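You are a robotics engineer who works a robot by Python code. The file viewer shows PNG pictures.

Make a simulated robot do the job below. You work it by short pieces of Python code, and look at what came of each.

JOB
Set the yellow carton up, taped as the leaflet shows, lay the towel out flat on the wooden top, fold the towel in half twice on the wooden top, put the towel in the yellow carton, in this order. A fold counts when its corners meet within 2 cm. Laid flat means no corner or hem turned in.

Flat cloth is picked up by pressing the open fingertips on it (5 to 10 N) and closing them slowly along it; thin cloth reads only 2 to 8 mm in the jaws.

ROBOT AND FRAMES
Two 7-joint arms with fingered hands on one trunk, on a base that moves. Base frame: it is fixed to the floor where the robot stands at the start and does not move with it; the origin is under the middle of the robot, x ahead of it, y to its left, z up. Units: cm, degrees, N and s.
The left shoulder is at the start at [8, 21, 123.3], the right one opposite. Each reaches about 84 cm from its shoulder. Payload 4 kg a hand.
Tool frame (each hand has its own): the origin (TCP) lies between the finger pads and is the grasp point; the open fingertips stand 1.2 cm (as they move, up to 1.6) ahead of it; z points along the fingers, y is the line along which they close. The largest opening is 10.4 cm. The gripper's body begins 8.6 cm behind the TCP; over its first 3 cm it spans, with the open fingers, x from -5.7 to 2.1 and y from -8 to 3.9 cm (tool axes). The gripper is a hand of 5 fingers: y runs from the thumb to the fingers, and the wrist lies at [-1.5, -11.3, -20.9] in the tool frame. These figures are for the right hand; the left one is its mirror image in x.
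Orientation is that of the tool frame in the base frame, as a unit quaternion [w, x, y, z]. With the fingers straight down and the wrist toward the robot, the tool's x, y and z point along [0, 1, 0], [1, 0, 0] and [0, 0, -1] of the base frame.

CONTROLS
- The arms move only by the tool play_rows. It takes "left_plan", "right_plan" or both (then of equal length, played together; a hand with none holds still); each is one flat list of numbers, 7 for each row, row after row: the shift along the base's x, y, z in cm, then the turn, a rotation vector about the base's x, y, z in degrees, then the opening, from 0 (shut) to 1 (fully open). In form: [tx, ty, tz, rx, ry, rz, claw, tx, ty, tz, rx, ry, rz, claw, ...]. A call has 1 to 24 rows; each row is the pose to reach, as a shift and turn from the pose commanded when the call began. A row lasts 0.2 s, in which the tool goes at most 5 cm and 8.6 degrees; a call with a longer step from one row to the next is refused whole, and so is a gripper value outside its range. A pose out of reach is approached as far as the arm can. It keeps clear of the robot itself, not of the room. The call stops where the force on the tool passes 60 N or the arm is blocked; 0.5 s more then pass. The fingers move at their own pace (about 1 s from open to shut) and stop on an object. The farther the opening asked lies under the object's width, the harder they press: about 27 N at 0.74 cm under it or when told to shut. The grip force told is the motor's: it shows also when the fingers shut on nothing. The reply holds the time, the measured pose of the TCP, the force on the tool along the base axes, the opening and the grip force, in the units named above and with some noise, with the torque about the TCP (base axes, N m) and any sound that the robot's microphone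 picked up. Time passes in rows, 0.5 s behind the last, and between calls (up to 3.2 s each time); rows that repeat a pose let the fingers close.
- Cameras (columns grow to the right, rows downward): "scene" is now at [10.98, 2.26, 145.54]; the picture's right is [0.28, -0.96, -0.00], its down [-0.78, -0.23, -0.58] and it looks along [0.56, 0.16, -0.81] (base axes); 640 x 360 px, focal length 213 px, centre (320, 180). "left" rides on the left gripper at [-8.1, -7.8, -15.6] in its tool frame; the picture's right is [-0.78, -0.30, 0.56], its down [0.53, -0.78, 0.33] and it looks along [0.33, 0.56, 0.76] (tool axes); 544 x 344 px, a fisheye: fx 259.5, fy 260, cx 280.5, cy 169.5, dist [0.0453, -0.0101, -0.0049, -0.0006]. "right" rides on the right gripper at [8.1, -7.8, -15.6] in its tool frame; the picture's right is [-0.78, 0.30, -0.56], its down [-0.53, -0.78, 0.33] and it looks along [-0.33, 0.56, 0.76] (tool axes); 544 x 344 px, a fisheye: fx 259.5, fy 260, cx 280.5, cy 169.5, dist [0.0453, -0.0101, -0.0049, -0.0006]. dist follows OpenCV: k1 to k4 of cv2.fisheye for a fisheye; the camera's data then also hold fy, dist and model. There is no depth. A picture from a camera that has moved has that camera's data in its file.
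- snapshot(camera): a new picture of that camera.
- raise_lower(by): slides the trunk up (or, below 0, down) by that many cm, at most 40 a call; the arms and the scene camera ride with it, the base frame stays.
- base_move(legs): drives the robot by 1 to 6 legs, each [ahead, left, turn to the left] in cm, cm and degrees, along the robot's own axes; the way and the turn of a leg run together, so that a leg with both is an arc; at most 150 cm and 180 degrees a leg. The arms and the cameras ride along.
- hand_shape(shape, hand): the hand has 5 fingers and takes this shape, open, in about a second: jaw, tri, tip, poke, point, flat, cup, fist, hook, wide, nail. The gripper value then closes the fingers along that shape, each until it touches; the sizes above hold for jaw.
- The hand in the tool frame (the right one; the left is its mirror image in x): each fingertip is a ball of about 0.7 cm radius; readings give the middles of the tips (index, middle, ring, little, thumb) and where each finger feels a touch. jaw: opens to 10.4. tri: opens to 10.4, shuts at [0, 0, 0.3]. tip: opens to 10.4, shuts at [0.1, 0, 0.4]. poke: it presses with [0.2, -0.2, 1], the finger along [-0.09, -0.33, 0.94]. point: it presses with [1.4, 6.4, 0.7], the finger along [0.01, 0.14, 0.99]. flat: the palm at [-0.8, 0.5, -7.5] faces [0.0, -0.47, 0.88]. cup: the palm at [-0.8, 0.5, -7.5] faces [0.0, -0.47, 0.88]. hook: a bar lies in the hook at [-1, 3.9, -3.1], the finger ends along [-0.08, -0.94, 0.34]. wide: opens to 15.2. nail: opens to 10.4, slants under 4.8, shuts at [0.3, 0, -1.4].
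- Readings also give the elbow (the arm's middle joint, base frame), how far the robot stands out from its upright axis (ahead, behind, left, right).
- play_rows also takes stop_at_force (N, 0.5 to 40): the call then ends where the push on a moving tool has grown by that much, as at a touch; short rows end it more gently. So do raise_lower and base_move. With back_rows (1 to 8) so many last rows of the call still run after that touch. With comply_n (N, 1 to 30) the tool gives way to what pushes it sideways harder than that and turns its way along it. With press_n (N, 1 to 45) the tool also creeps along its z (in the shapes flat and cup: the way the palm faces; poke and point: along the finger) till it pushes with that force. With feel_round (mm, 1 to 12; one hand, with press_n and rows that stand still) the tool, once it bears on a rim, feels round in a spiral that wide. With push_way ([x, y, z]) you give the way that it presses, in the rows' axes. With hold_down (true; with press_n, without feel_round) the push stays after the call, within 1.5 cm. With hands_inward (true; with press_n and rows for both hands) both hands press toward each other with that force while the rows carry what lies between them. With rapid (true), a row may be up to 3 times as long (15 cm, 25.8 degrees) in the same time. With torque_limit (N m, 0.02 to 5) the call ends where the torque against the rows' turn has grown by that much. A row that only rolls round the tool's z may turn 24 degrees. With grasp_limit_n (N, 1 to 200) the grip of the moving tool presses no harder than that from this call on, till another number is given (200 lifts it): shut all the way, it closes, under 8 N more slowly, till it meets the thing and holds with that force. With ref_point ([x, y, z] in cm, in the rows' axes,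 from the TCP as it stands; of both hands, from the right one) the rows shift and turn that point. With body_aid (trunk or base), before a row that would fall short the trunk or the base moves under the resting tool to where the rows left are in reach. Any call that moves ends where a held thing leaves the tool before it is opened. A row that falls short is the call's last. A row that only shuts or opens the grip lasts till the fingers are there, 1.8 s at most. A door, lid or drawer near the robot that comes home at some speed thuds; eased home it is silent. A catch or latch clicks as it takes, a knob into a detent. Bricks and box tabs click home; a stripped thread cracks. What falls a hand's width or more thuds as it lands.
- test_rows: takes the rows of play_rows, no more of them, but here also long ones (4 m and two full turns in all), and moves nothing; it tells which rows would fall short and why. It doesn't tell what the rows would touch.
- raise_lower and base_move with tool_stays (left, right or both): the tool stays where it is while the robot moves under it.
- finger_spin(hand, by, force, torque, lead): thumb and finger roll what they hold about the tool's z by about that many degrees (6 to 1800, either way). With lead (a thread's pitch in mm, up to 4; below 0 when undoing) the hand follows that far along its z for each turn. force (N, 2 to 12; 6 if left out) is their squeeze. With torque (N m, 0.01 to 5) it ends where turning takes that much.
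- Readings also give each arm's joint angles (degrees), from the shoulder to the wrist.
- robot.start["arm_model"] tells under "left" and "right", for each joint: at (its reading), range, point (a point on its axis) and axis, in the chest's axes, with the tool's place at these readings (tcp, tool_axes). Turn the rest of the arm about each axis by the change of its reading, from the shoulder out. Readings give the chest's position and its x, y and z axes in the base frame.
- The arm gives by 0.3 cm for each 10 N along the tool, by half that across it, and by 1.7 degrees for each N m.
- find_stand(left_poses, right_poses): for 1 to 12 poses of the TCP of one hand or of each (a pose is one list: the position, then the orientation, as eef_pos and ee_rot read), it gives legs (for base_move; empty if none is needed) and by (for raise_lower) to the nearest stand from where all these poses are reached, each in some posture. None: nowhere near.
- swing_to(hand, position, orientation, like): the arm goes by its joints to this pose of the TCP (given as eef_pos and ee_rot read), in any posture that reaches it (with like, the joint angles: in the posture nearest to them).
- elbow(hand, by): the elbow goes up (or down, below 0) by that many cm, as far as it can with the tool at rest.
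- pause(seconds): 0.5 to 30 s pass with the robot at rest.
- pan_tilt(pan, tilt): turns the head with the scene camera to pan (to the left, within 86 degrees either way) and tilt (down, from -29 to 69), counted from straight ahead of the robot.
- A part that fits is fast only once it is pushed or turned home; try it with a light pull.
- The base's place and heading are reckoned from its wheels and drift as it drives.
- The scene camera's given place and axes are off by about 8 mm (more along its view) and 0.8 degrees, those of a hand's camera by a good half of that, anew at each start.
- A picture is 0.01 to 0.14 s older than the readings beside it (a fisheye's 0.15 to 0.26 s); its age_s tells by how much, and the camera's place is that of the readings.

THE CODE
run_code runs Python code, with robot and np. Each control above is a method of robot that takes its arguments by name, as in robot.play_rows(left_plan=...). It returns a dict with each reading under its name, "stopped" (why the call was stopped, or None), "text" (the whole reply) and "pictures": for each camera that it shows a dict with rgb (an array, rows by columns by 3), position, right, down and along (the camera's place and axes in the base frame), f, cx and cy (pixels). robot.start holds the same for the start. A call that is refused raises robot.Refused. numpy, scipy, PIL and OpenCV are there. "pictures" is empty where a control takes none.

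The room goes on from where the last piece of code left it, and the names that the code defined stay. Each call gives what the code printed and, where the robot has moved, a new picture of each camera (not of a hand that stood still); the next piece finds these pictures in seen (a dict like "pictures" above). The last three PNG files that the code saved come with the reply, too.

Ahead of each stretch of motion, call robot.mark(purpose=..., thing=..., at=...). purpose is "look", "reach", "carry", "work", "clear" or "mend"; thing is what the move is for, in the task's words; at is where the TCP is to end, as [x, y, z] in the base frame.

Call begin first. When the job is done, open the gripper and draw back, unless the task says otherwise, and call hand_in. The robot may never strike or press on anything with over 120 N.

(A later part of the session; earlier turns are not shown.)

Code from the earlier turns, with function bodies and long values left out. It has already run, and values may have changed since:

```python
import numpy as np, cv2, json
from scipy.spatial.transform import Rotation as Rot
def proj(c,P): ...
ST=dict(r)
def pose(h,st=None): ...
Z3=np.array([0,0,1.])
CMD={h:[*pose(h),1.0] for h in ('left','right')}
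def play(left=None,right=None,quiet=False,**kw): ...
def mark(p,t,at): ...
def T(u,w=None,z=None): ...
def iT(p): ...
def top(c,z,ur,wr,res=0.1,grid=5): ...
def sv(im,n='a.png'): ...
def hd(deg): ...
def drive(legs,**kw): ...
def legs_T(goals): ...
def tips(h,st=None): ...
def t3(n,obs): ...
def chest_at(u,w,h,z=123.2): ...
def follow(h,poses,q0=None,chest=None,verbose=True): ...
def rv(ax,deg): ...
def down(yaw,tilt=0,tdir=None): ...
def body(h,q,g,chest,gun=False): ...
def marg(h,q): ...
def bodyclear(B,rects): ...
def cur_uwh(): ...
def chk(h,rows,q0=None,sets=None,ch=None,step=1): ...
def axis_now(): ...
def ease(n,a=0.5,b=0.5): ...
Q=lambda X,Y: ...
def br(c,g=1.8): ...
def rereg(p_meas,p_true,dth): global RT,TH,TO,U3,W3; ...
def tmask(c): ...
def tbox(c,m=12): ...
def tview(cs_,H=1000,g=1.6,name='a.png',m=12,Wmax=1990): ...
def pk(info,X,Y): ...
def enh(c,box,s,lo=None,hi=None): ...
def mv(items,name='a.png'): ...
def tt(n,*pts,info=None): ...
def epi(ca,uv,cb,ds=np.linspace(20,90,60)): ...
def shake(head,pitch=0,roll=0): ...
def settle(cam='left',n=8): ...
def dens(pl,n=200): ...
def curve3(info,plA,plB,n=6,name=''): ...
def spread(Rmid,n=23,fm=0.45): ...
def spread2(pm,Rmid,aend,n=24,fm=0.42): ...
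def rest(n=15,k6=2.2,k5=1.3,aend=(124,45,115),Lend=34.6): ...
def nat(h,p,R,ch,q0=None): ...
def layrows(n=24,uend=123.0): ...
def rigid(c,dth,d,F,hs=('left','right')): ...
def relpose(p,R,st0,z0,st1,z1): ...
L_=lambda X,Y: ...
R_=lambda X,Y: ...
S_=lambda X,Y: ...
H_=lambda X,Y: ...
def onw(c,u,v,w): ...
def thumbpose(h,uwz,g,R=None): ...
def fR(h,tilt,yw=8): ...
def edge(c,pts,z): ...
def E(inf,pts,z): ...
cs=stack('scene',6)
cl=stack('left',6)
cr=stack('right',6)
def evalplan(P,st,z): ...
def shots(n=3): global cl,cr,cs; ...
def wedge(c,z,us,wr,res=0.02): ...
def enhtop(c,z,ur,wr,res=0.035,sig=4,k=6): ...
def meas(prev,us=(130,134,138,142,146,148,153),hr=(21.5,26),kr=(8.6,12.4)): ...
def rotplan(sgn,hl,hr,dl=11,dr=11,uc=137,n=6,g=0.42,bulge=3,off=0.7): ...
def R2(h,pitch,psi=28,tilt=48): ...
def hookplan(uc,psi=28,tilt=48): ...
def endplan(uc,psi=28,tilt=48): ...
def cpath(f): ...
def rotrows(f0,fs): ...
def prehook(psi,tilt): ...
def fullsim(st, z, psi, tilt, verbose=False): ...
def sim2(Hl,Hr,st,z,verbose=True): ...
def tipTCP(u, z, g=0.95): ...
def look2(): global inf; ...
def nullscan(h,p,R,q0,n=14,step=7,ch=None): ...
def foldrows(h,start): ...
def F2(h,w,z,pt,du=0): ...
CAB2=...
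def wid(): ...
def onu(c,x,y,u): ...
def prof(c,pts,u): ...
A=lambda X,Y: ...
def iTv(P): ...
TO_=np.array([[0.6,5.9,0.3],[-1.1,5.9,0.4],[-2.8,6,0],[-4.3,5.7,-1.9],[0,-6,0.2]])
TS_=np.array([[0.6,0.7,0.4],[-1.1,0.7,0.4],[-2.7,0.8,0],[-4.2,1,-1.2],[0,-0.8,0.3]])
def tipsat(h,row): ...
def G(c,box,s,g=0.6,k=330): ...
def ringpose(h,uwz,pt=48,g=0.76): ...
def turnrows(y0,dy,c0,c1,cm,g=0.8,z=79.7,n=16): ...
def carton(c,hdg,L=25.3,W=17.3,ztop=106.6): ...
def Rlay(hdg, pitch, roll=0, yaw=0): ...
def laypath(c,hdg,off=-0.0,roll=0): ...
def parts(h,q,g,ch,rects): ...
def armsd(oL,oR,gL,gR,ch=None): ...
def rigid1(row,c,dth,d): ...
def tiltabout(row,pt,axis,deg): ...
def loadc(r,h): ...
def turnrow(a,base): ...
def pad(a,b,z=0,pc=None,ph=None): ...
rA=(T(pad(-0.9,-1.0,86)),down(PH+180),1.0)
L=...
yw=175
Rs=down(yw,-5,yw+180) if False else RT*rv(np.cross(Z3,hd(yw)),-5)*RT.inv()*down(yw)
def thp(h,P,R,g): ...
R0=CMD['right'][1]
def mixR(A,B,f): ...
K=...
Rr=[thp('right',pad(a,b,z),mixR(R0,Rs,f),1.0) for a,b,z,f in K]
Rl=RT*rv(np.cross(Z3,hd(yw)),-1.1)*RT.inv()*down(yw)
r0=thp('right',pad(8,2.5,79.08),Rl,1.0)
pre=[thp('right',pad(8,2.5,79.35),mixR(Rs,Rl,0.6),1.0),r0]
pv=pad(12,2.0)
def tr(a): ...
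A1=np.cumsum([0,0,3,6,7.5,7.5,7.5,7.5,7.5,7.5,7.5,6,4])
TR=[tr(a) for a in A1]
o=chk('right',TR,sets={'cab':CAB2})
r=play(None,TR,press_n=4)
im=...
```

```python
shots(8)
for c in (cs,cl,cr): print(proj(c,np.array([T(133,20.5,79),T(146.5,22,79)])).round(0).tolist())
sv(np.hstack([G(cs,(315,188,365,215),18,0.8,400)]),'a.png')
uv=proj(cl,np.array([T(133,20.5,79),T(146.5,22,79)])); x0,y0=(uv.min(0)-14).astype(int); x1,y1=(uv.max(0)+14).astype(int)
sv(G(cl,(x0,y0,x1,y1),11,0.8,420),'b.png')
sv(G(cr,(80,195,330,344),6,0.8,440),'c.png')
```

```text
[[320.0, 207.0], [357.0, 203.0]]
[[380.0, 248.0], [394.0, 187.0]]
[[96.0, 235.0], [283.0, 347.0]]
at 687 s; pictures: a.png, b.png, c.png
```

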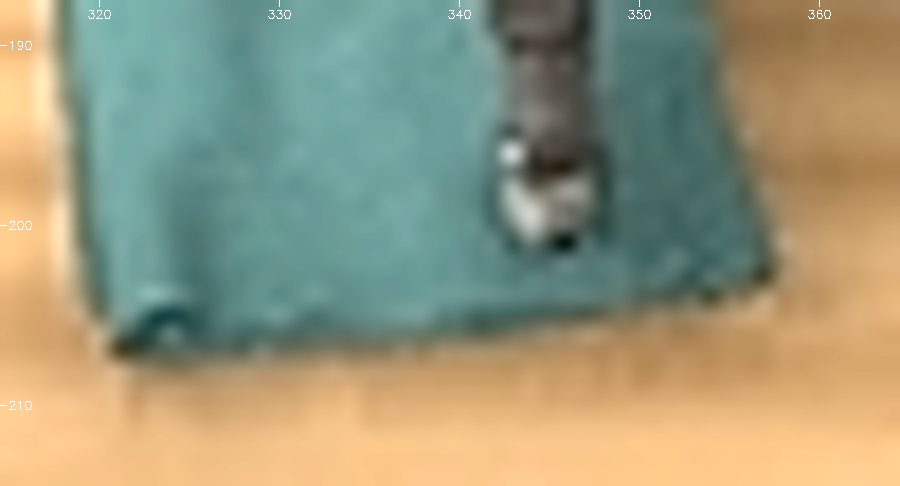

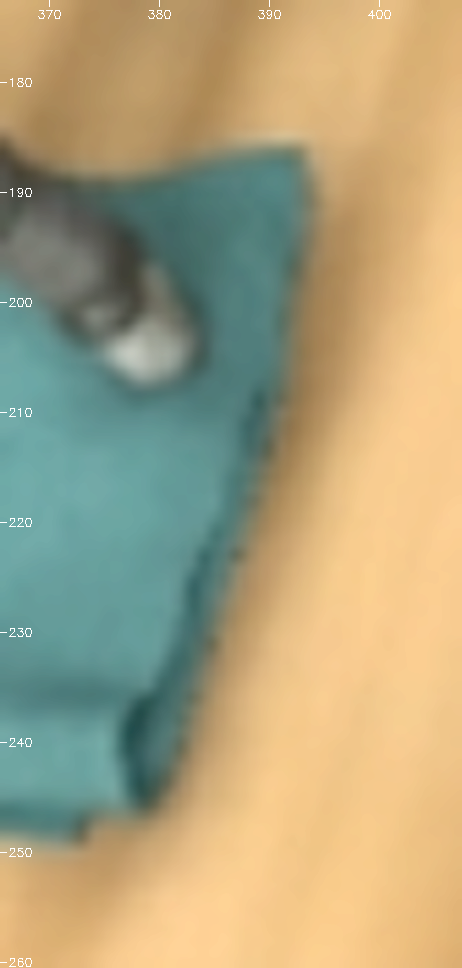

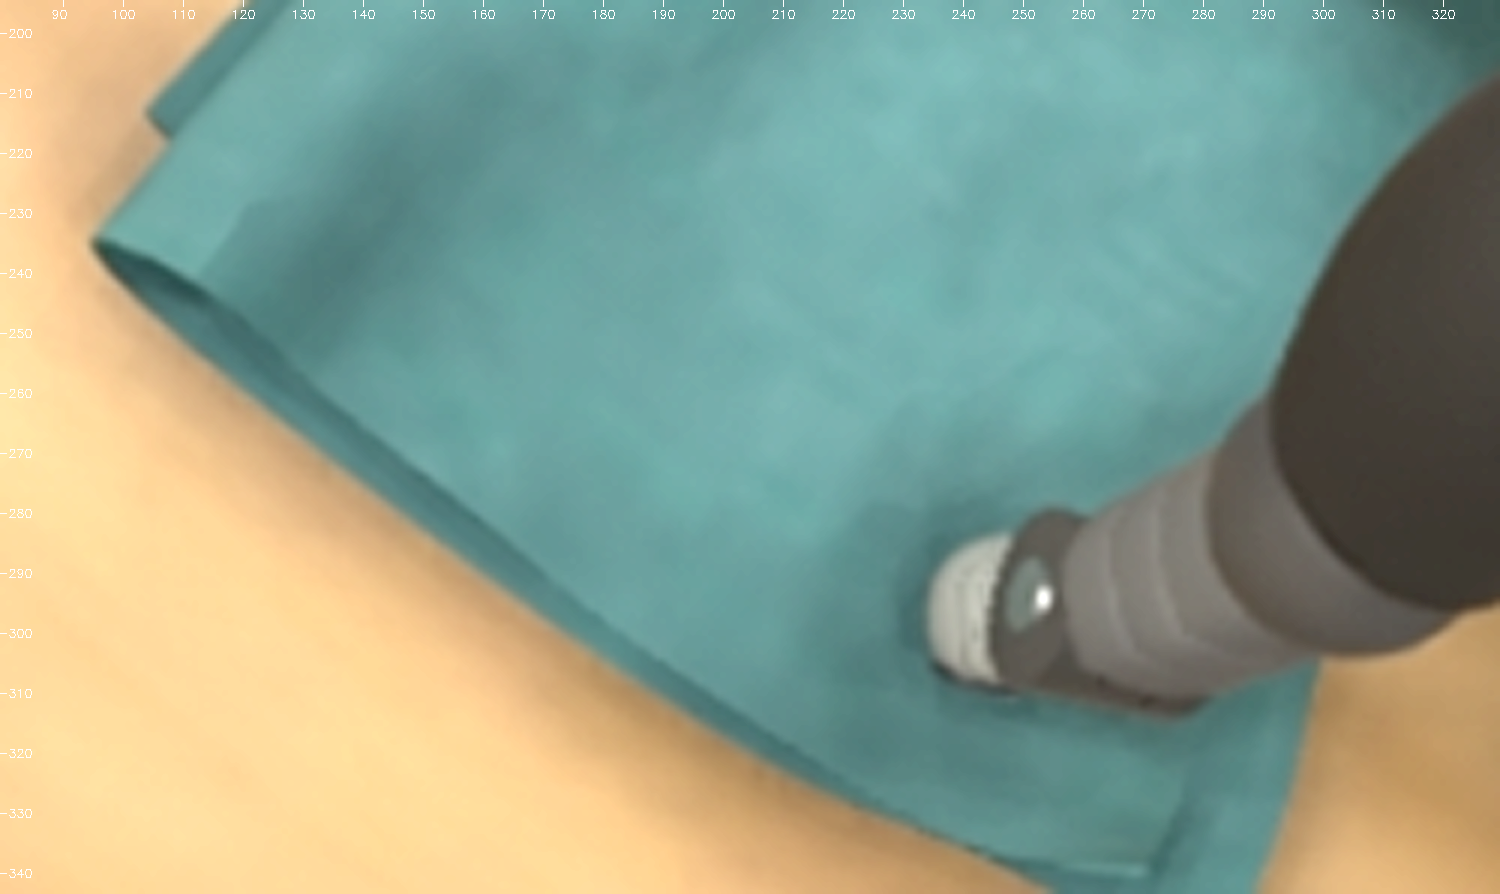

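```python
print(iT(ST['right_elbow']),iT(ST['left_elbow']))
def hookrows(u,tl,yw_=0):
    R=fR('right',tl,yw_)
    return [thp('right',np.array(x[:3]),R,x[3]) for x in [(u,-7,77,1),(u,-3,73.8,1),(u,-0.45,73.8,1),(u,-0.45,79.3,0.8),(u,-0.45,79.3,0)]]
for st in [(131.5,-53,-1.5),(131.5,-57,-1.5),(122,-53,-1.5),(122,-57,-1.5)]:
  for zc in (114,120,126):
    ch=chest_at(*st,z=zc); s=''
    for tl in (60,70):
        rows=hookrows(141.3,tl); q,ep,pt=nat('right',rows[0][0],rows[0][1],ch,[45,45,-70,90,30,-60,20])
        o=follow('right',[r_[:2] for r_ in rows],q,ch,verbose=False)
        s+=' | tilt %d ep %.1f marg %d cab %.1f q %s'%(tl,max(x[1] for x in o),min(marg('right',x[0]) for x in o),min(bodyclear(body('right',x[0],1,ch),CAB2) for x in o),o[2][0].round(0))
    print(st,zc,s)
rk=[(T(138.2,w,79.3),down(90),1.0) for w in np.linspace(36.7,12.4,6)]
o=chk('right',rk,sets={'cab':CAB2}); print(iT(o[-1][3][3]))
```

```text
[164.66  -5.16 101.17] [ 82.16 -16.94 115.95]
(131.5, -53, -1.5) 114  | tilt 60 ep 0.0 marg 12 cab 0.8 q [  58.   23. -111.   80.  -91.  -52.  118.] | tilt 70 ep 0.0 marg 10 cab 1.3 q [  55.   23. -112.   73. -104.  -62.  130.]
(131.5, -53, -1.5) 120  | tilt 60 ep 0.0 marg 12 cab 2.8 q [  51.   19. -105.   66. -102.  -54.  131.] | tilt 70 ep 0.0 marg 11 cab 3.7 q [  43.   18. -100.   56. -112.  -66.  142.]
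(131.5, -53, -1.5) 126  | tilt 60 ep 0.0 marg 16 cab 7.2 q [  31.   17.  -88.   48. -109.  -60.  144.] | tilt 70 ep 0.0 marg 18 cab 8.8 q [  15.   19.  -81.   34. -110.  -75.  154.]
(131.5, -57, -1.5) 114  | tilt 60 ep 0.0 marg 13 cab 23.3 q [ 94. -23. -86.  74. -31.  24.   7.] | tilt 70 ep 0.0 marg 21 cab 5.1 q [  42.   18.  -89.   66. -114.  -54.  136.]
(131.5, -57, -1.5) 120  | tilt 60 ep 0.0 marg 3 cab 25.1 q [104. -22. -91.  59. -28.  35.   2.] | tilt 70 ep 0.0 marg 26 cab 7.1 q [  26.   21.  -83.   49. -113.  -64.  145.]
(131.5, -57, -1.5) 126  | tilt 60 ep 1.9 marg 0 cab 27.1 q [107. -24. -86.  49. -35.  41.   3.] | tilt 70 ep 0.0 marg 13 cab 10.9 q [  1.  27. -81.  23. -97. -77. 158.]
(122, -53, -1.5) 114  | tilt 60 ep 0.0 marg 7 cab 4.6 q [  72.   37. -123.   83.  -89.  -51.  130.] | tilt 70 ep 0.0 marg 4 cab 5.1 q [  69.   36. -126.   76. -101.  -63.  141.]
(122, -53, -1.5) 120  | tilt 60 ep 0.0 marg 6 cab 8.0 q [  68.   31. -121.   69. -101.  -53.  142.] | tilt 70 ep 0.0 marg 4 cab 8.3 q [  63.   29. -121.   60. -108.  -67.  151.]
(122, -53, -1.5) 126  | tilt 60 ep 0.0 marg 8 cab 11.9 q [  56.   26. -113.   51. -107.  -59.  153.] | tilt 70 ep 0.0 marg 9 cab 13.0 q [  45.   23. -106.   38. -113.  -73.  162.]
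(122, -57, -1.5) 114  | tilt 60 ep 0.0 marg 18 cab 8.0 q [  66.   31. -108.   77.  -97.  -41.  132.] | tilt 70 ep 0.0 marg 15 cab 8.1 q [  62.   31. -111.   69. -107.  -55.  144.]
(122, -57, -1.5) 120  | tilt 60 ep 0.0 marg 18 cab 9.9 q [  58.   28. -105.   62. -106.  -48.  145.] | tilt 70 ep 0.0 marg 17 cab 12.3 q [ 54.  21. -93.  53.  51.  57. -21.]
(122, -57, -1.5) 126  | tilt 60 ep 0.0 marg 19 cab 15.8 q [ 42.  20. -82.  43.  52.  51. -19.] | tilt 70 ep 0.0 marg 22 cab 18.0 q [ 27.  21. -72.  28.  50.  69. -12.]
right ep 0.0 marg [31, 51, 53, 47, 42, 38] q [ 38.  31. -90.  99.   1. -77.  56.]
    cab [21.3, 17.2, 13.5, 10.5, 7.3, 5.2]
[164.37 -15.09  94.31]
at 687 s; pictures: none, as the robot has not moved
```

```python
Rk=RT*rv(np.array([0,1.,0]),4)*rv(np.array([-1.,0,0]),2.4)*RT.inv()*down(90.5)
def midp(h,P,R,g):
    t=TS_[1]+(TO_[1]-TS_[1])*g
    return (T(*P)-R.apply(t),R,g)
m0=iTv(tips('right'))[1]; R0=CMD['right'][1]; print(m0)
K=[(m0[0],m0[1],80.3,0),(m0[0]-0.1,m0[1]+1.0,81.7,0.15),(140.0,38.8,82.3,0.5),(139.4,41.9,82.1,0.85),(139.2,43.2,81.0,1),(139.2,43.4,79.6,1),(139.2,43.3,78.98,1)]
Rr=[midp('right',x[:3],mixR(R0,Rk,x[3]),1.0) for x in K]
print(tipsat('right',Rr[-1]).round(2).tolist())
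o=chk('right',Rr,sets={'cab':CAB2})
mark('reach','towel, behind its crease',Rr[-1][0])
r=play(None,Rr)
print(iTv(tips('right')).round(2).tolist())
shots(5)
im=np.hstack([top(br(cr),79.0,(122,154),(14,48),0.05,5),top(br(cl),79.0,(122,154),(14,48),0.05,5),top(br(cs),79.0,(122,154),(14,48),0.05,5)]); sv(im,'b.png')
```

```text
[140.62  35.03  79.06]
[[137.51, 43.29, 79.2], [139.2, 43.3, 78.98], [140.92, 43.43, 79.26], [142.55, 43.22, 81.06], [138.26, 31.41, 79.75]]
right ep 0.0 marg [62, 60, 53, 39, 31, 27, 26] q [ -1.  63. -63.  28.  40. -46.  33.]
    cab [11.5, 12.7, 16.2, 19.8, 21.6, 22.0, 22.0]
  > right joints allow a turn about the tool's z of: [40.0, -40.0]
  > stops so far: 2, the hardest at 90 N
right p [190.38  11.43  79.49] err [ 0.07  0.01 -0.21] rerr 0.4 F [0.9, -0.3, -0.4] w 9.89 gf 0.1 q [1.0, 62.4, -63.0, 31.6, 37.7, -46.7, 34.2]
[[137.54, 43.25, 79.01], [139.25, 43.38, 78.8], [141.01, 43.39, 79.03], [142.57, 43.25, 80.84], [138.35, 31.57, 79.48]]
at 689 s; pictures: scene, right, b.png
```

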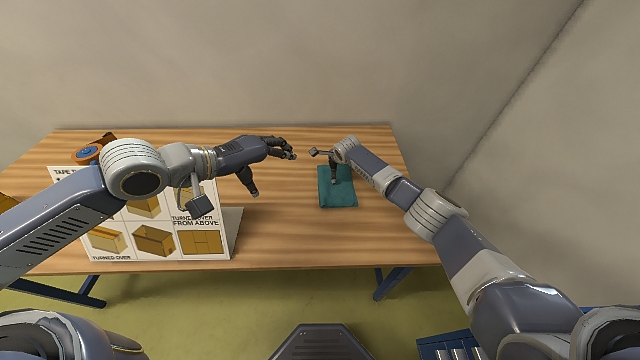

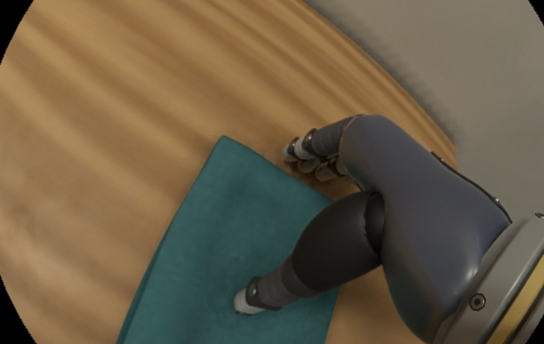

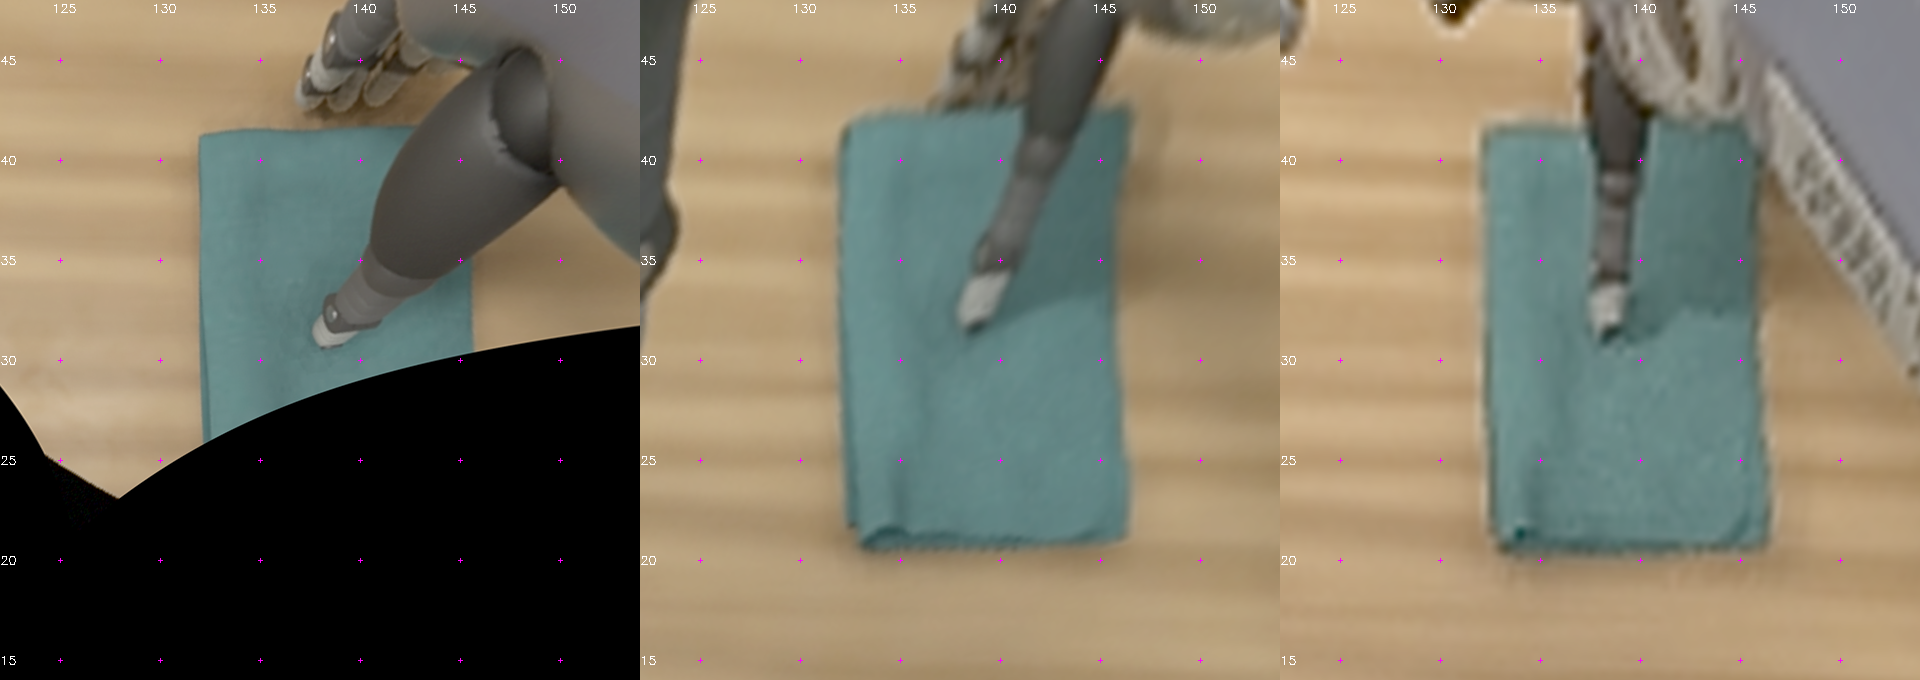

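```python
p,R,g=CMD['right']
Rr=[(p+RT.apply([0,-d,0.08*min(1,d)]),R,g) for d in (0.6,1.5,2.6,3.5,4.0)]
mark('carry','towel, slide it to the edge',T(138.2,12,79.6))
r=play(None,Rr)
print(iTv(tips('right')).round(2).tolist())
shots(4)
im=np.hstack([top(br(cr),79.0,(122,154),(12,46),0.05,5),top(br(cl),79.0,(122,154),(12,46),0.05,5),top(br(cs),79.0,(122,154),(12,46),0.05,5)]); sv(im,'b.png')
```

```text
> right joints allow a turn about the tool's z of: [60.0, -60.0]
  > stops so far: 2, the hardest at 90 N
right p [189.64   7.42  79.68] err [ 0.13 -0.08 -0.1 ] rerr 0.5 F [0.2, 0.4, 0.3] w 9.89 gf 0.0 q [9.4, 57.4, -68.2, 48.7, 32.1, -52.6, 42.5]
[[137.62, 39.18, 79.21], [139.34, 39.3, 79.0], [141.1, 39.31, 79.23], [142.66, 39.17, 81.04], [138.43, 27.5, 79.66]]
at 690 s; pictures: scene, right, b.png
```

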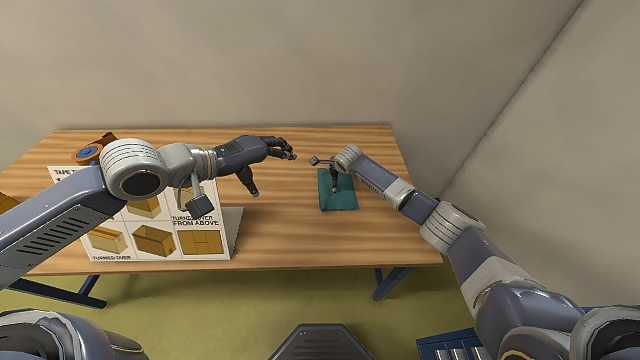

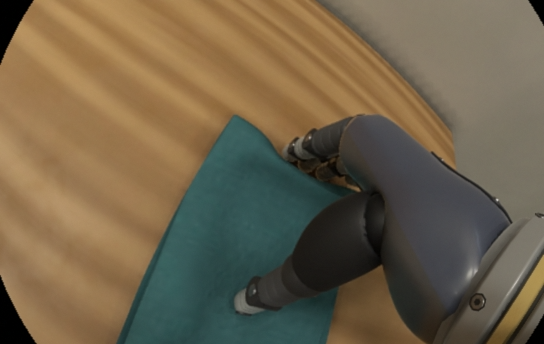

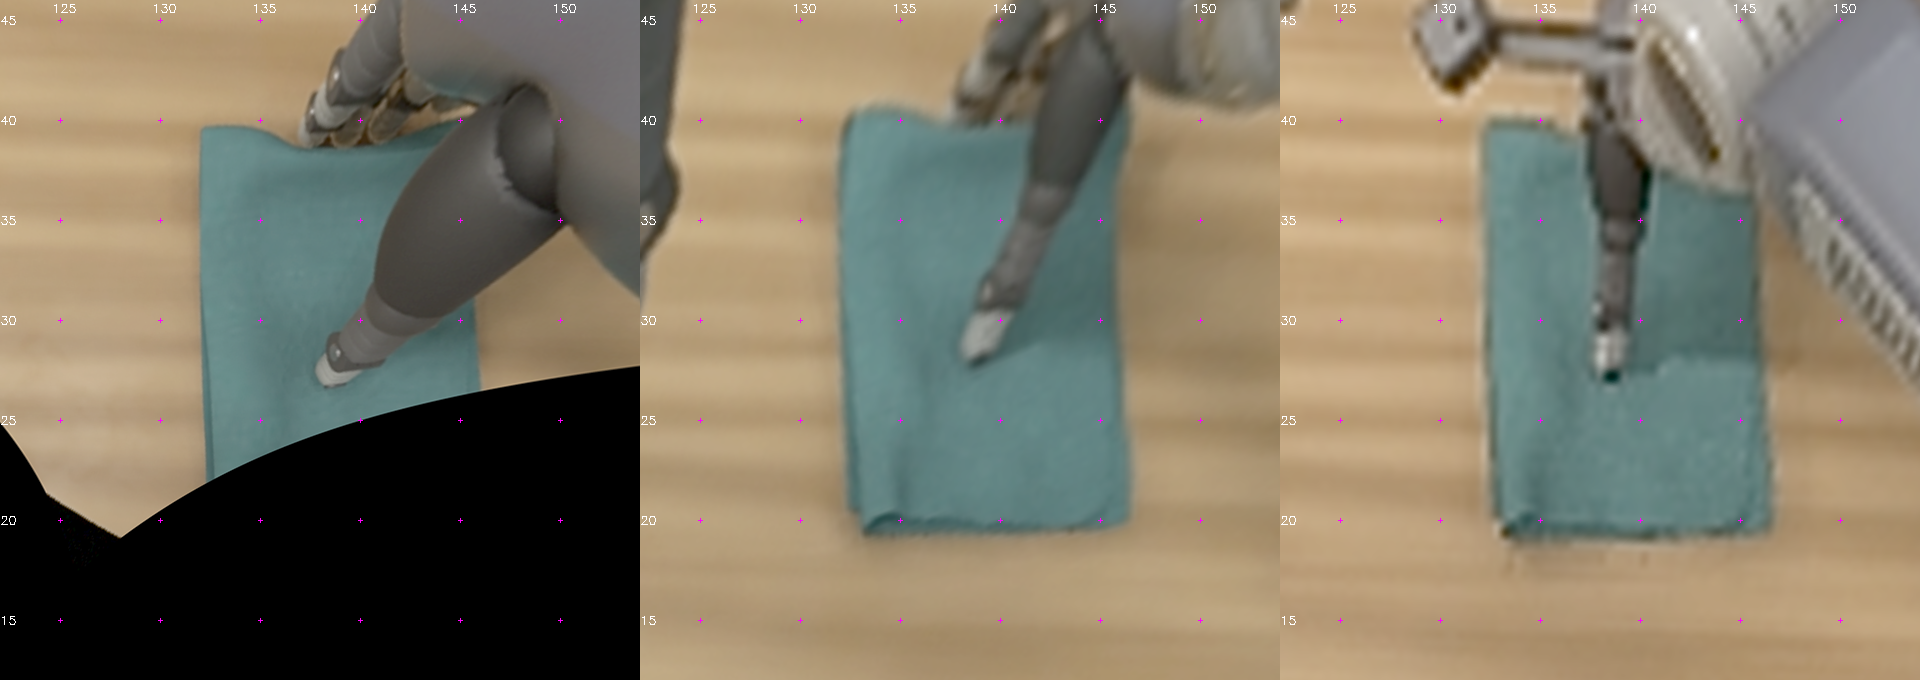

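```python
p,R,g=CMD['right']
Rr=[(p+RT.apply([0,-d,0]),R,g) for d in (0.5,1.3,2.2,2.8,3.0)]
r=play(None,Rr)
print(iTv(tips('right')).round(2).tolist())
shots(4)
im=np.hstack([top(br(cr),79.0,(122,154),(12,46),0.05,5),top(br(cl),79.0,(122,154),(12,46),0.05,5),top(br(cs),79.0,(122,154),(12,46),0.05,5)]); sv(im,'b.png')
```

```text
> right joints allow a turn about the tool's z of: [70.0, -80.0]
  > stops so far: 2, the hardest at 90 N
right p [188.89   4.37  79.72] err [-0.01 -0.19 -0.06] rerr 0.5 F [0.9, 0.2, -0.3] w 9.89 gf 0.0 q [14.2, 53.5, -69.8, 59.1, 27.5, -57.0, 46.1]
[[137.48, 36.04, 79.25], [139.2, 36.17, 79.04], [140.96, 36.18, 79.27], [142.52, 36.04, 81.08], [138.32, 24.36, 79.7]]
at 692 s; pictures: scene, right, b.png
```

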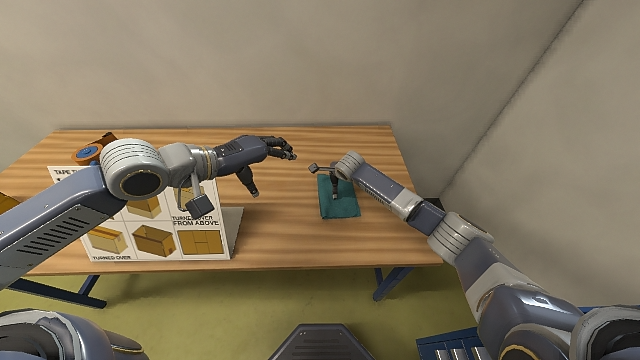

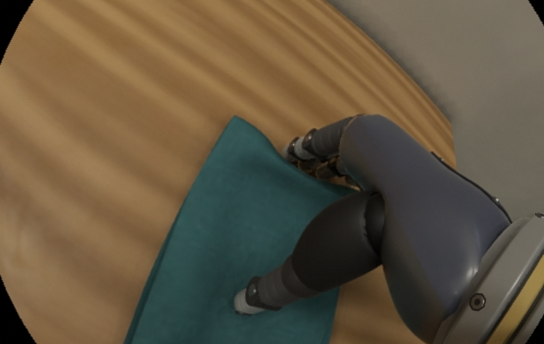

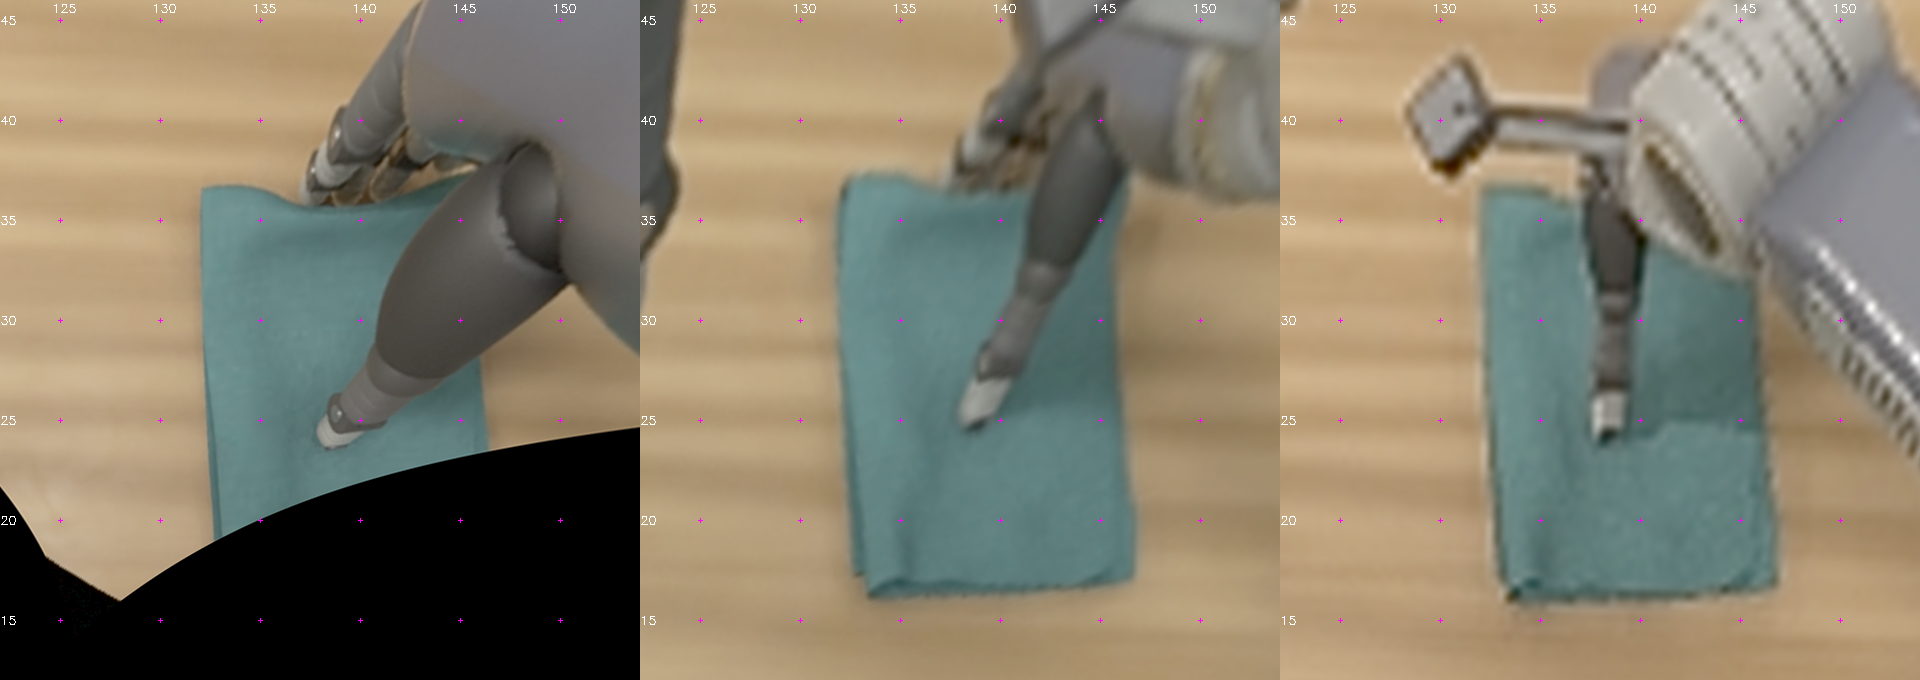

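```python
m0=iTv(tips('right'))[1]; R0=CMD['right'][1]; m0=tipsat('right',CMD['right'])[1]
def Rsteer(yawd,dip): return RT*rv(Z3,-yawd)*rv(np.array([-1.,0,0]),-dip)*RT.inv()*R0
K=[(0.1,0.6,2,0),(0.25,1.5,4.5,0.3),(0.4,2.5,6.5,1.2),(0.5,3.4,8,2.2),(0.55,4.0,9,2.6)]
Rr=[midp('right',m0+[du,-dw,0],Rsteer(y,dp),1.0) for du,dw,y,dp in K]
print(tipsat('right',Rr[-1]).round(2).tolist())
r=play(None,Rr)
print(iTv(tips('right')).round(2).tolist())
shots(4)
im=np.hstack([top(br(cr),79.0,(122,154),(6,40),0.05,5),top(br(cl),79.0,(122,154),(6,40),0.05,5),top(br(cs),79.0,(122,154),(6,40),0.05,5)]); sv(im,'b.png')
```

```text
[[138.08, 32.54, 79.28], [139.75, 32.3, 79.06], [141.47, 32.15, 79.34], [143.04, 31.61, 81.13], [136.95, 20.68, 79.29]]
  > right joints allow a turn about the tool's z of: [80.0, -110.0]
  > stops so far: 2, the hardest at 90 N
right p [187.92   0.85  79.46] err [ 0.13 -0.07 -0.05] rerr 0.4 F [-0.6, 0.2, 0.3] w 9.89 gf 0.0 q [17.2, 48.0, -73.3, 70.7, 14.5, -65.3, 63.1]
[[138.2, 32.45, 79.24], [139.92, 32.31, 79.04], [141.65, 32.17, 79.37], [143.16, 31.56, 81.07], [137.12, 20.78, 79.19]]
at 693 s; pictures: scene, right, b.png
```

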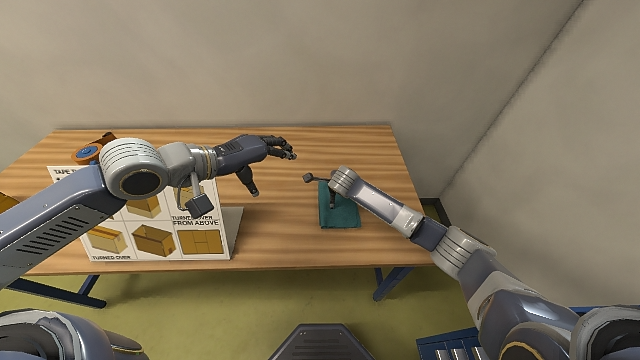

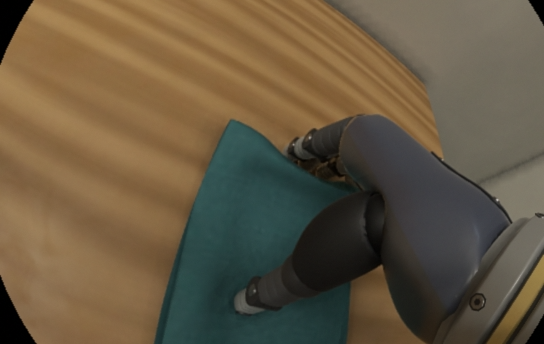

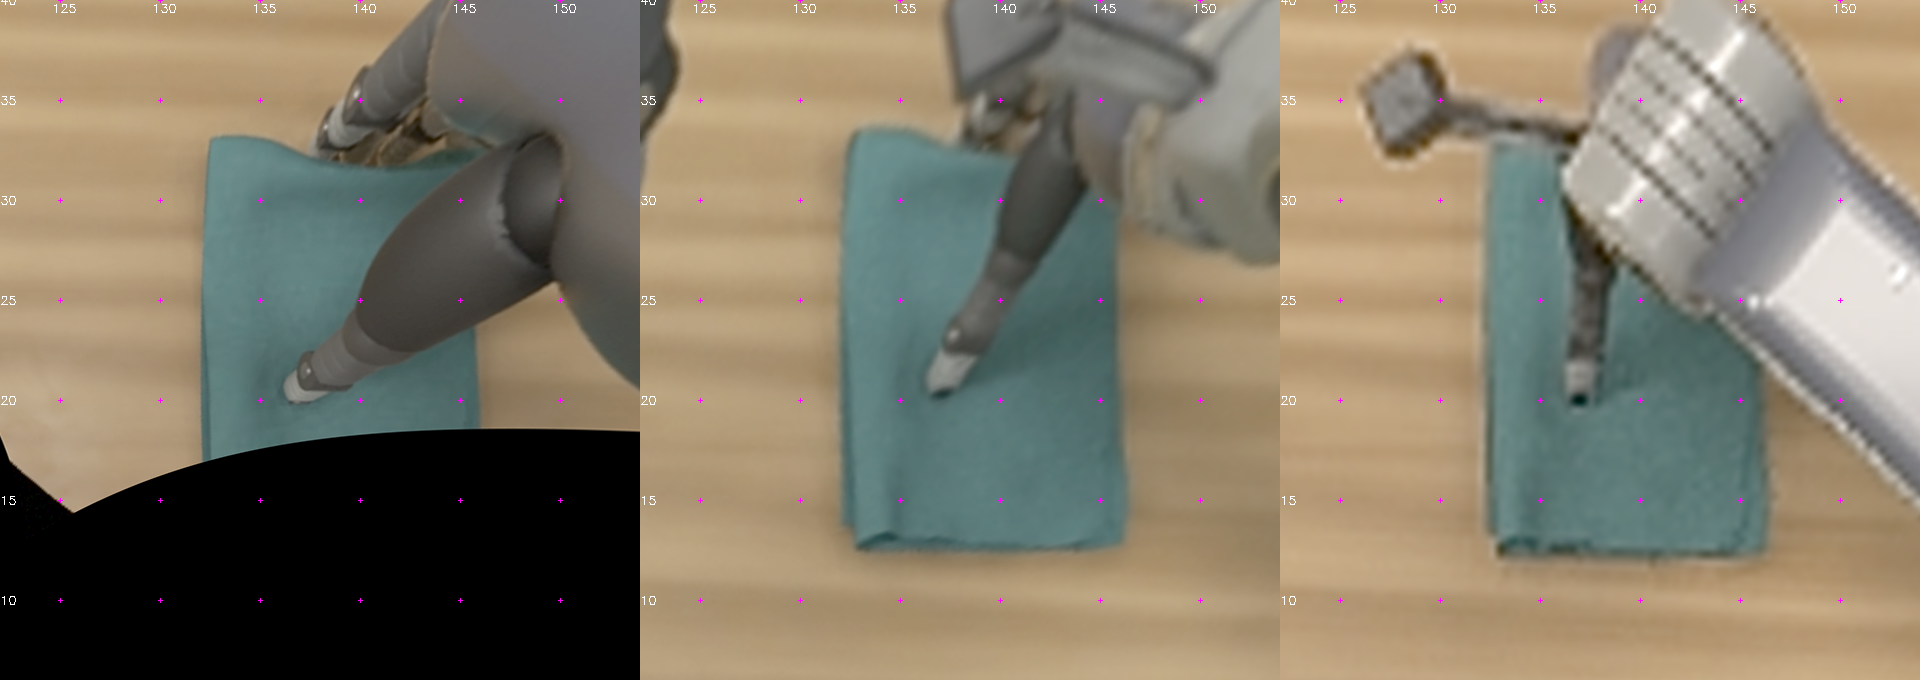

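```python
cu=cur_uwh(); print(cu)
mark('carry','towel, slide it to the edge',CMD['right'][0]+RT.apply([0,-13,0]))
r=drive(legs_T([(cu[0],cu[1]-13,cu[2])]))
print(iTv(tips('right')).round(2).tolist(),r['right_contact_force'])
shots(4)
im=np.hstack([top(br(cr),78.6,(122,154),(-7,27),0.05,5),top(br(cl),78.6,(122,154),(-7,27),0.05,5),top(br(cs),78.6,(122,154),(-7,27),0.05,5)]); sv(im,'b.png')
```

```text
[131.52 -32.9   -1.5 ]
  > stops so far: 2, the hardest at 90 N
None [167.27, -69.28, 77.3] [131.85 -46.27   0.  ]
[[138.09, 19.39, 79.17], [139.81, 19.25, 78.97], [141.55, 19.11, 79.3], [143.06, 18.51, 81.0], [137.05, 7.56, 79.1]] [-0.6, -0.1, 0.2]
at 695 s; pictures: scene, right, left, b.png
```

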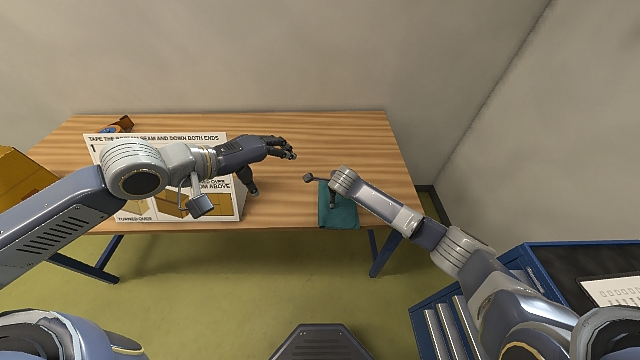

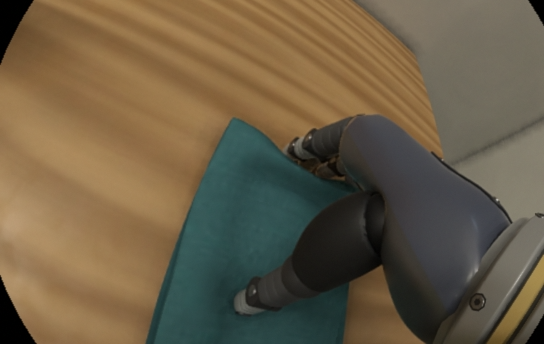

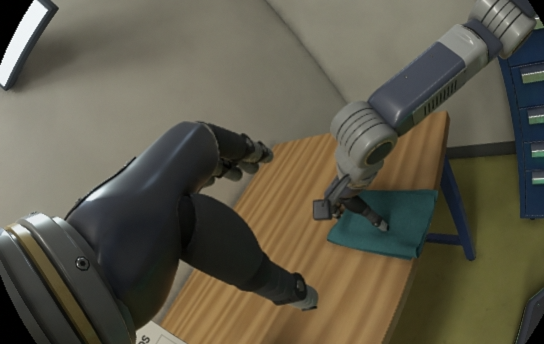

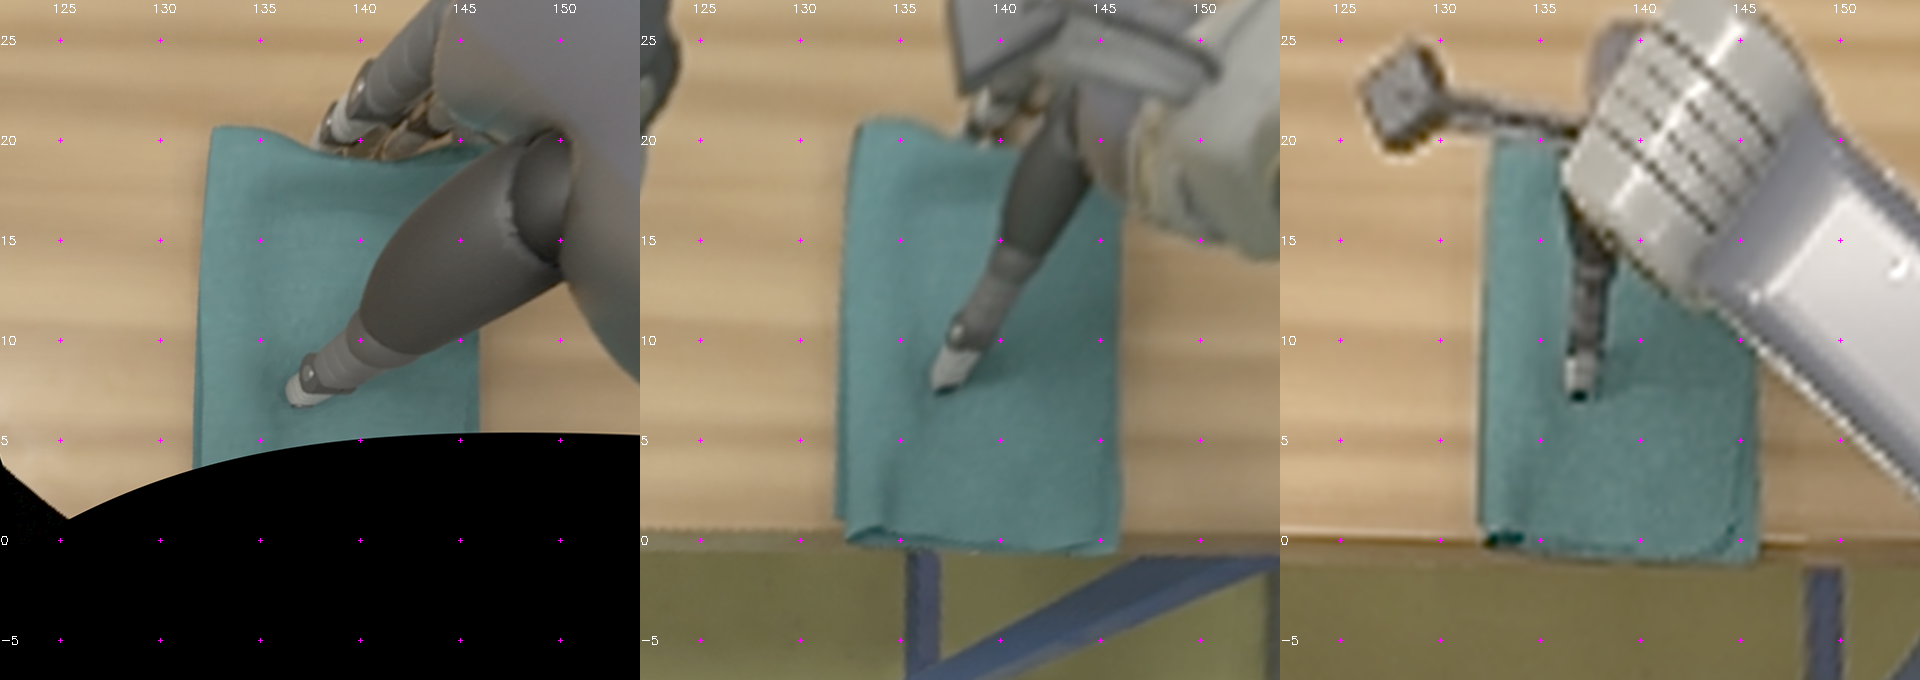

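```python
m0=tipsat('right',CMD['right'])[1]; R0=CMD['right'][1]
K=[(0,0.5,-0.4,0),(0,1.4,-1,0),(0,2.3,-1.6,0),(0,2.9,-2,0),(0,3.15,-2,0)]
Rr=[midp('right',m0+[du,-dw,0.05],Rsteer(y,dp),1.0) for du,dw,y,dp in K]
o=chk('right',Rr,sets={'cab':CAB2}); print(iT(ST['right_elbow']))
r=play(None,Rr)
print(iTv(tips('right')).round(2).tolist(),iT(ST['right_elbow']))
shots(5)
im=np.hstack([top(br(cl),78.0,(126,152),(-8,10),0.03,5),top(br(cs),78.0,(126,152),(-8,10),0.03,5)]); sv(im,'b.png')
uv=proj(cl,np.array([T(132,-3,78),T(146.5,-3,78)])); x0,y0=(uv.min(0)-22).astype(int); x1,y1=(uv.max(0)+22).astype(int)
sv(G(cl,(x0,y0,x1,y1),9,0.8,420),'a.png')
```

```text
right ep 0.0 marg [50, 49, 48, 48, 47] q [ 22.  44. -75.  78.  12. -68.  61.]
    cab [9.2, 8.7, 8.1, 7.8, 7.7]
[161.87 -18.49  99.22]
  > right joints allow a turn about the tool's z of: [100.0, -130.0]
  > stops so far: 2, the hardest at 90 N
right p [184.68 -15.22  79.34] err [-0.07 -0.1  -0.1 ] rerr 0.3 F [0.1, 0.1, 0.0] w 9.9 gf 0.0 q [22.5, 43.7, -75.9, 78.9, 11.8, -67.9, 62.0]
[[138.06, 16.06, 79.12], [139.79, 15.98, 78.91], [141.52, 15.89, 79.24], [143.05, 15.34, 80.94], [137.38, 4.21, 79.05]] [162.9  -20.73  97.59]
at 698 s; pictures: scene, right, b.png, a.png
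```

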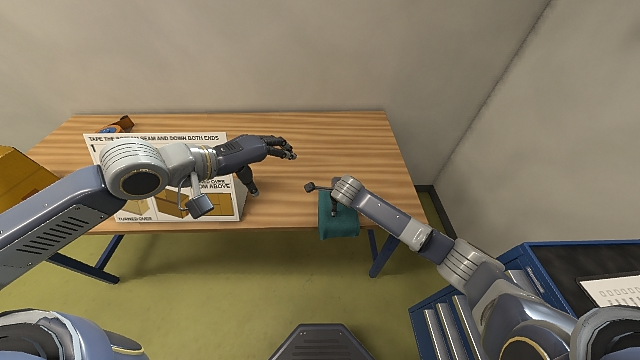

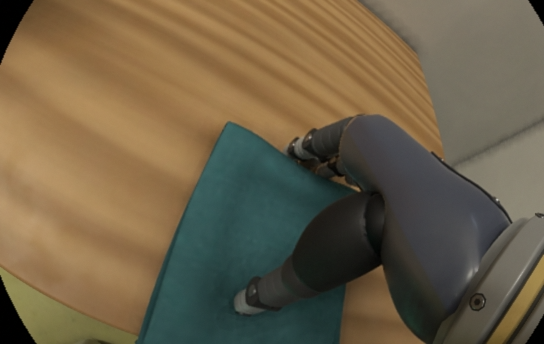

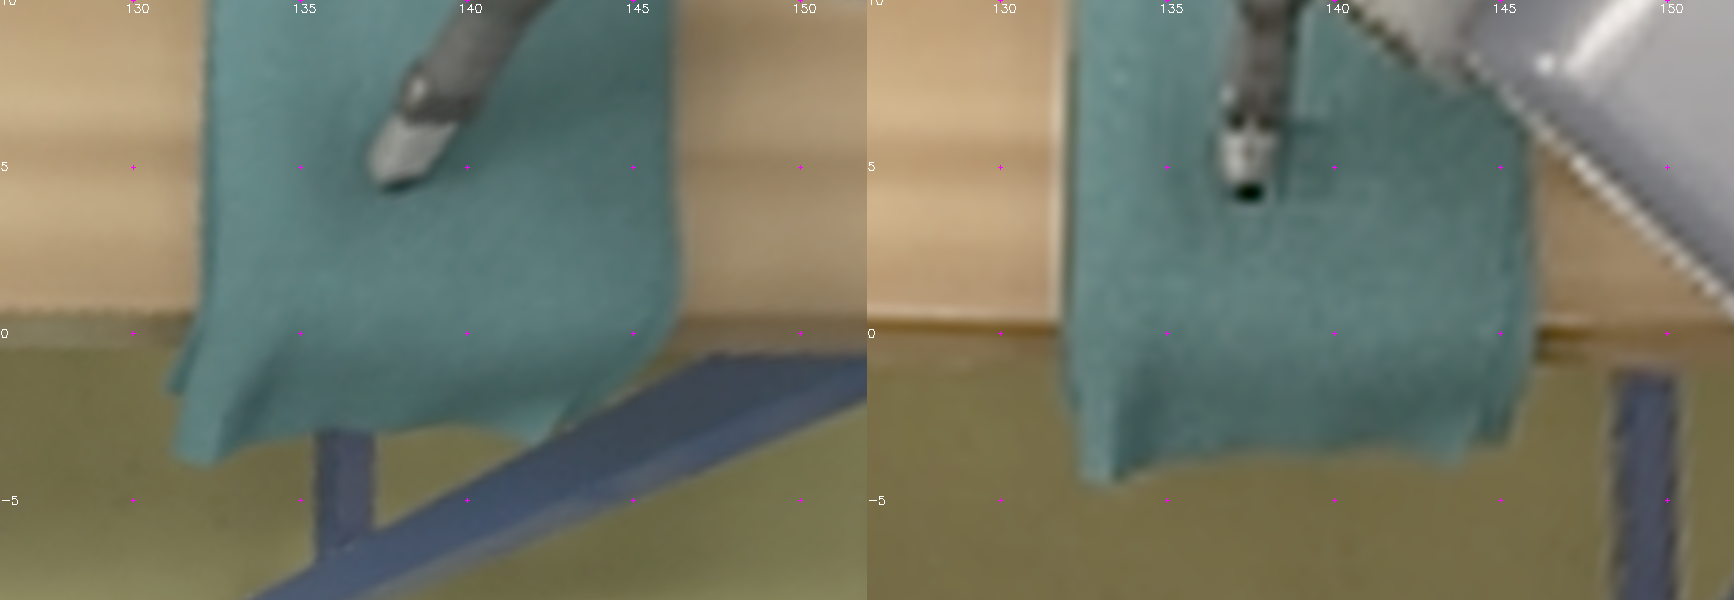

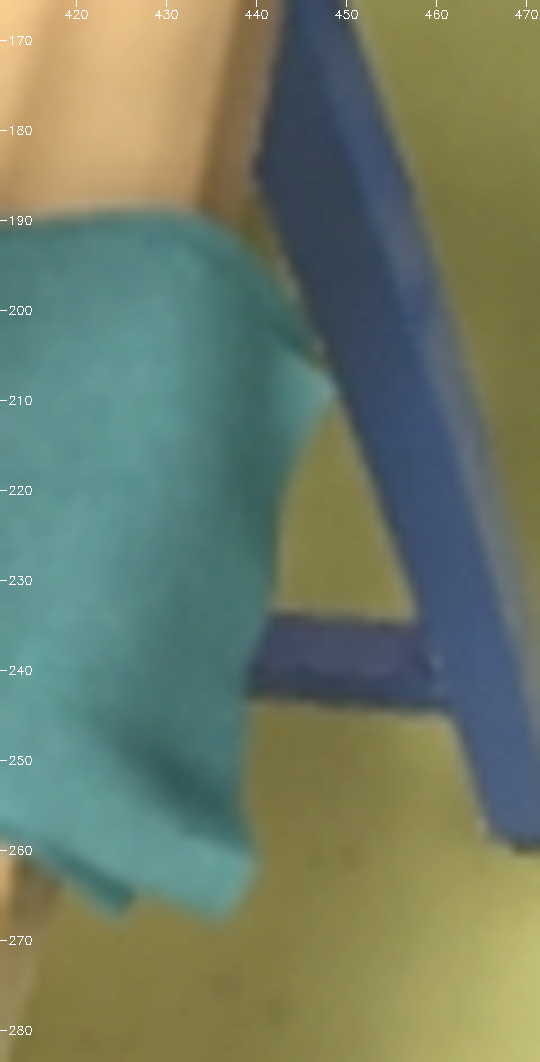

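```python
def ontop(c,u,w): return (c,*proj(c,T(u,w,78.0)))
for nm,a,b in [('L4 corner',(142.2,-3.4),(143.7,-4.0)),('top crease corner',(131.3,-3.7),(132.4,-4.4)),('roll top',(132.3,-3.95),(133.3,-4.55)),('low crease corner',(131.0,-1.7),(131.8,-2.2)),('mid edge',(138.0,-2.8),(139.5,-3.6))]:
    t3(nm,[ontop(cl,*a),ontop(cs,*b)])
print(iT(cl['position']),iT(cs['position']))
for u in (145.0,145.5): print([iTv(onu(*ontop(cl,*a),u)).round(1).tolist() for a in [(146.4,3),(146.3,1),(145.8,0),(144.8,-1),(143.6,-2),(142.8,-2.8)]])
```

```text
L4 corner [144.34  -2.3   74.48] [0.06, 0.06]
top crease corner [132.45  -2.7   74.55] [0.11, 0.11]
roll top [133.38  -3.08  74.99] [0.09, 0.09]
low crease corner [131.81  -0.87  75.5 ] [0.1, 0.1]
mid edge [139.99  -1.56  73.98] [0.14, 0.14]
[117.27 -16.79 118.43] [132.16 -34.44 143.51]
[[145.0, 2.0, 79.9], [145.0, 0.2, 79.8], [145.0, -0.5, 79.1], [145.0, -0.9, 77.7], [145.0, -1.2, 75.9], [145.0, -1.6, 74.5]]
[[145.5, 2.4, 79.3], [145.5, 0.5, 79.1], [145.5, -0.2, 78.4], [145.5, -0.6, 77.0], [145.5, -0.9, 75.1], [145.5, -1.3, 73.7]]
at 698 s; pictures: none, as the robot has not moved
```

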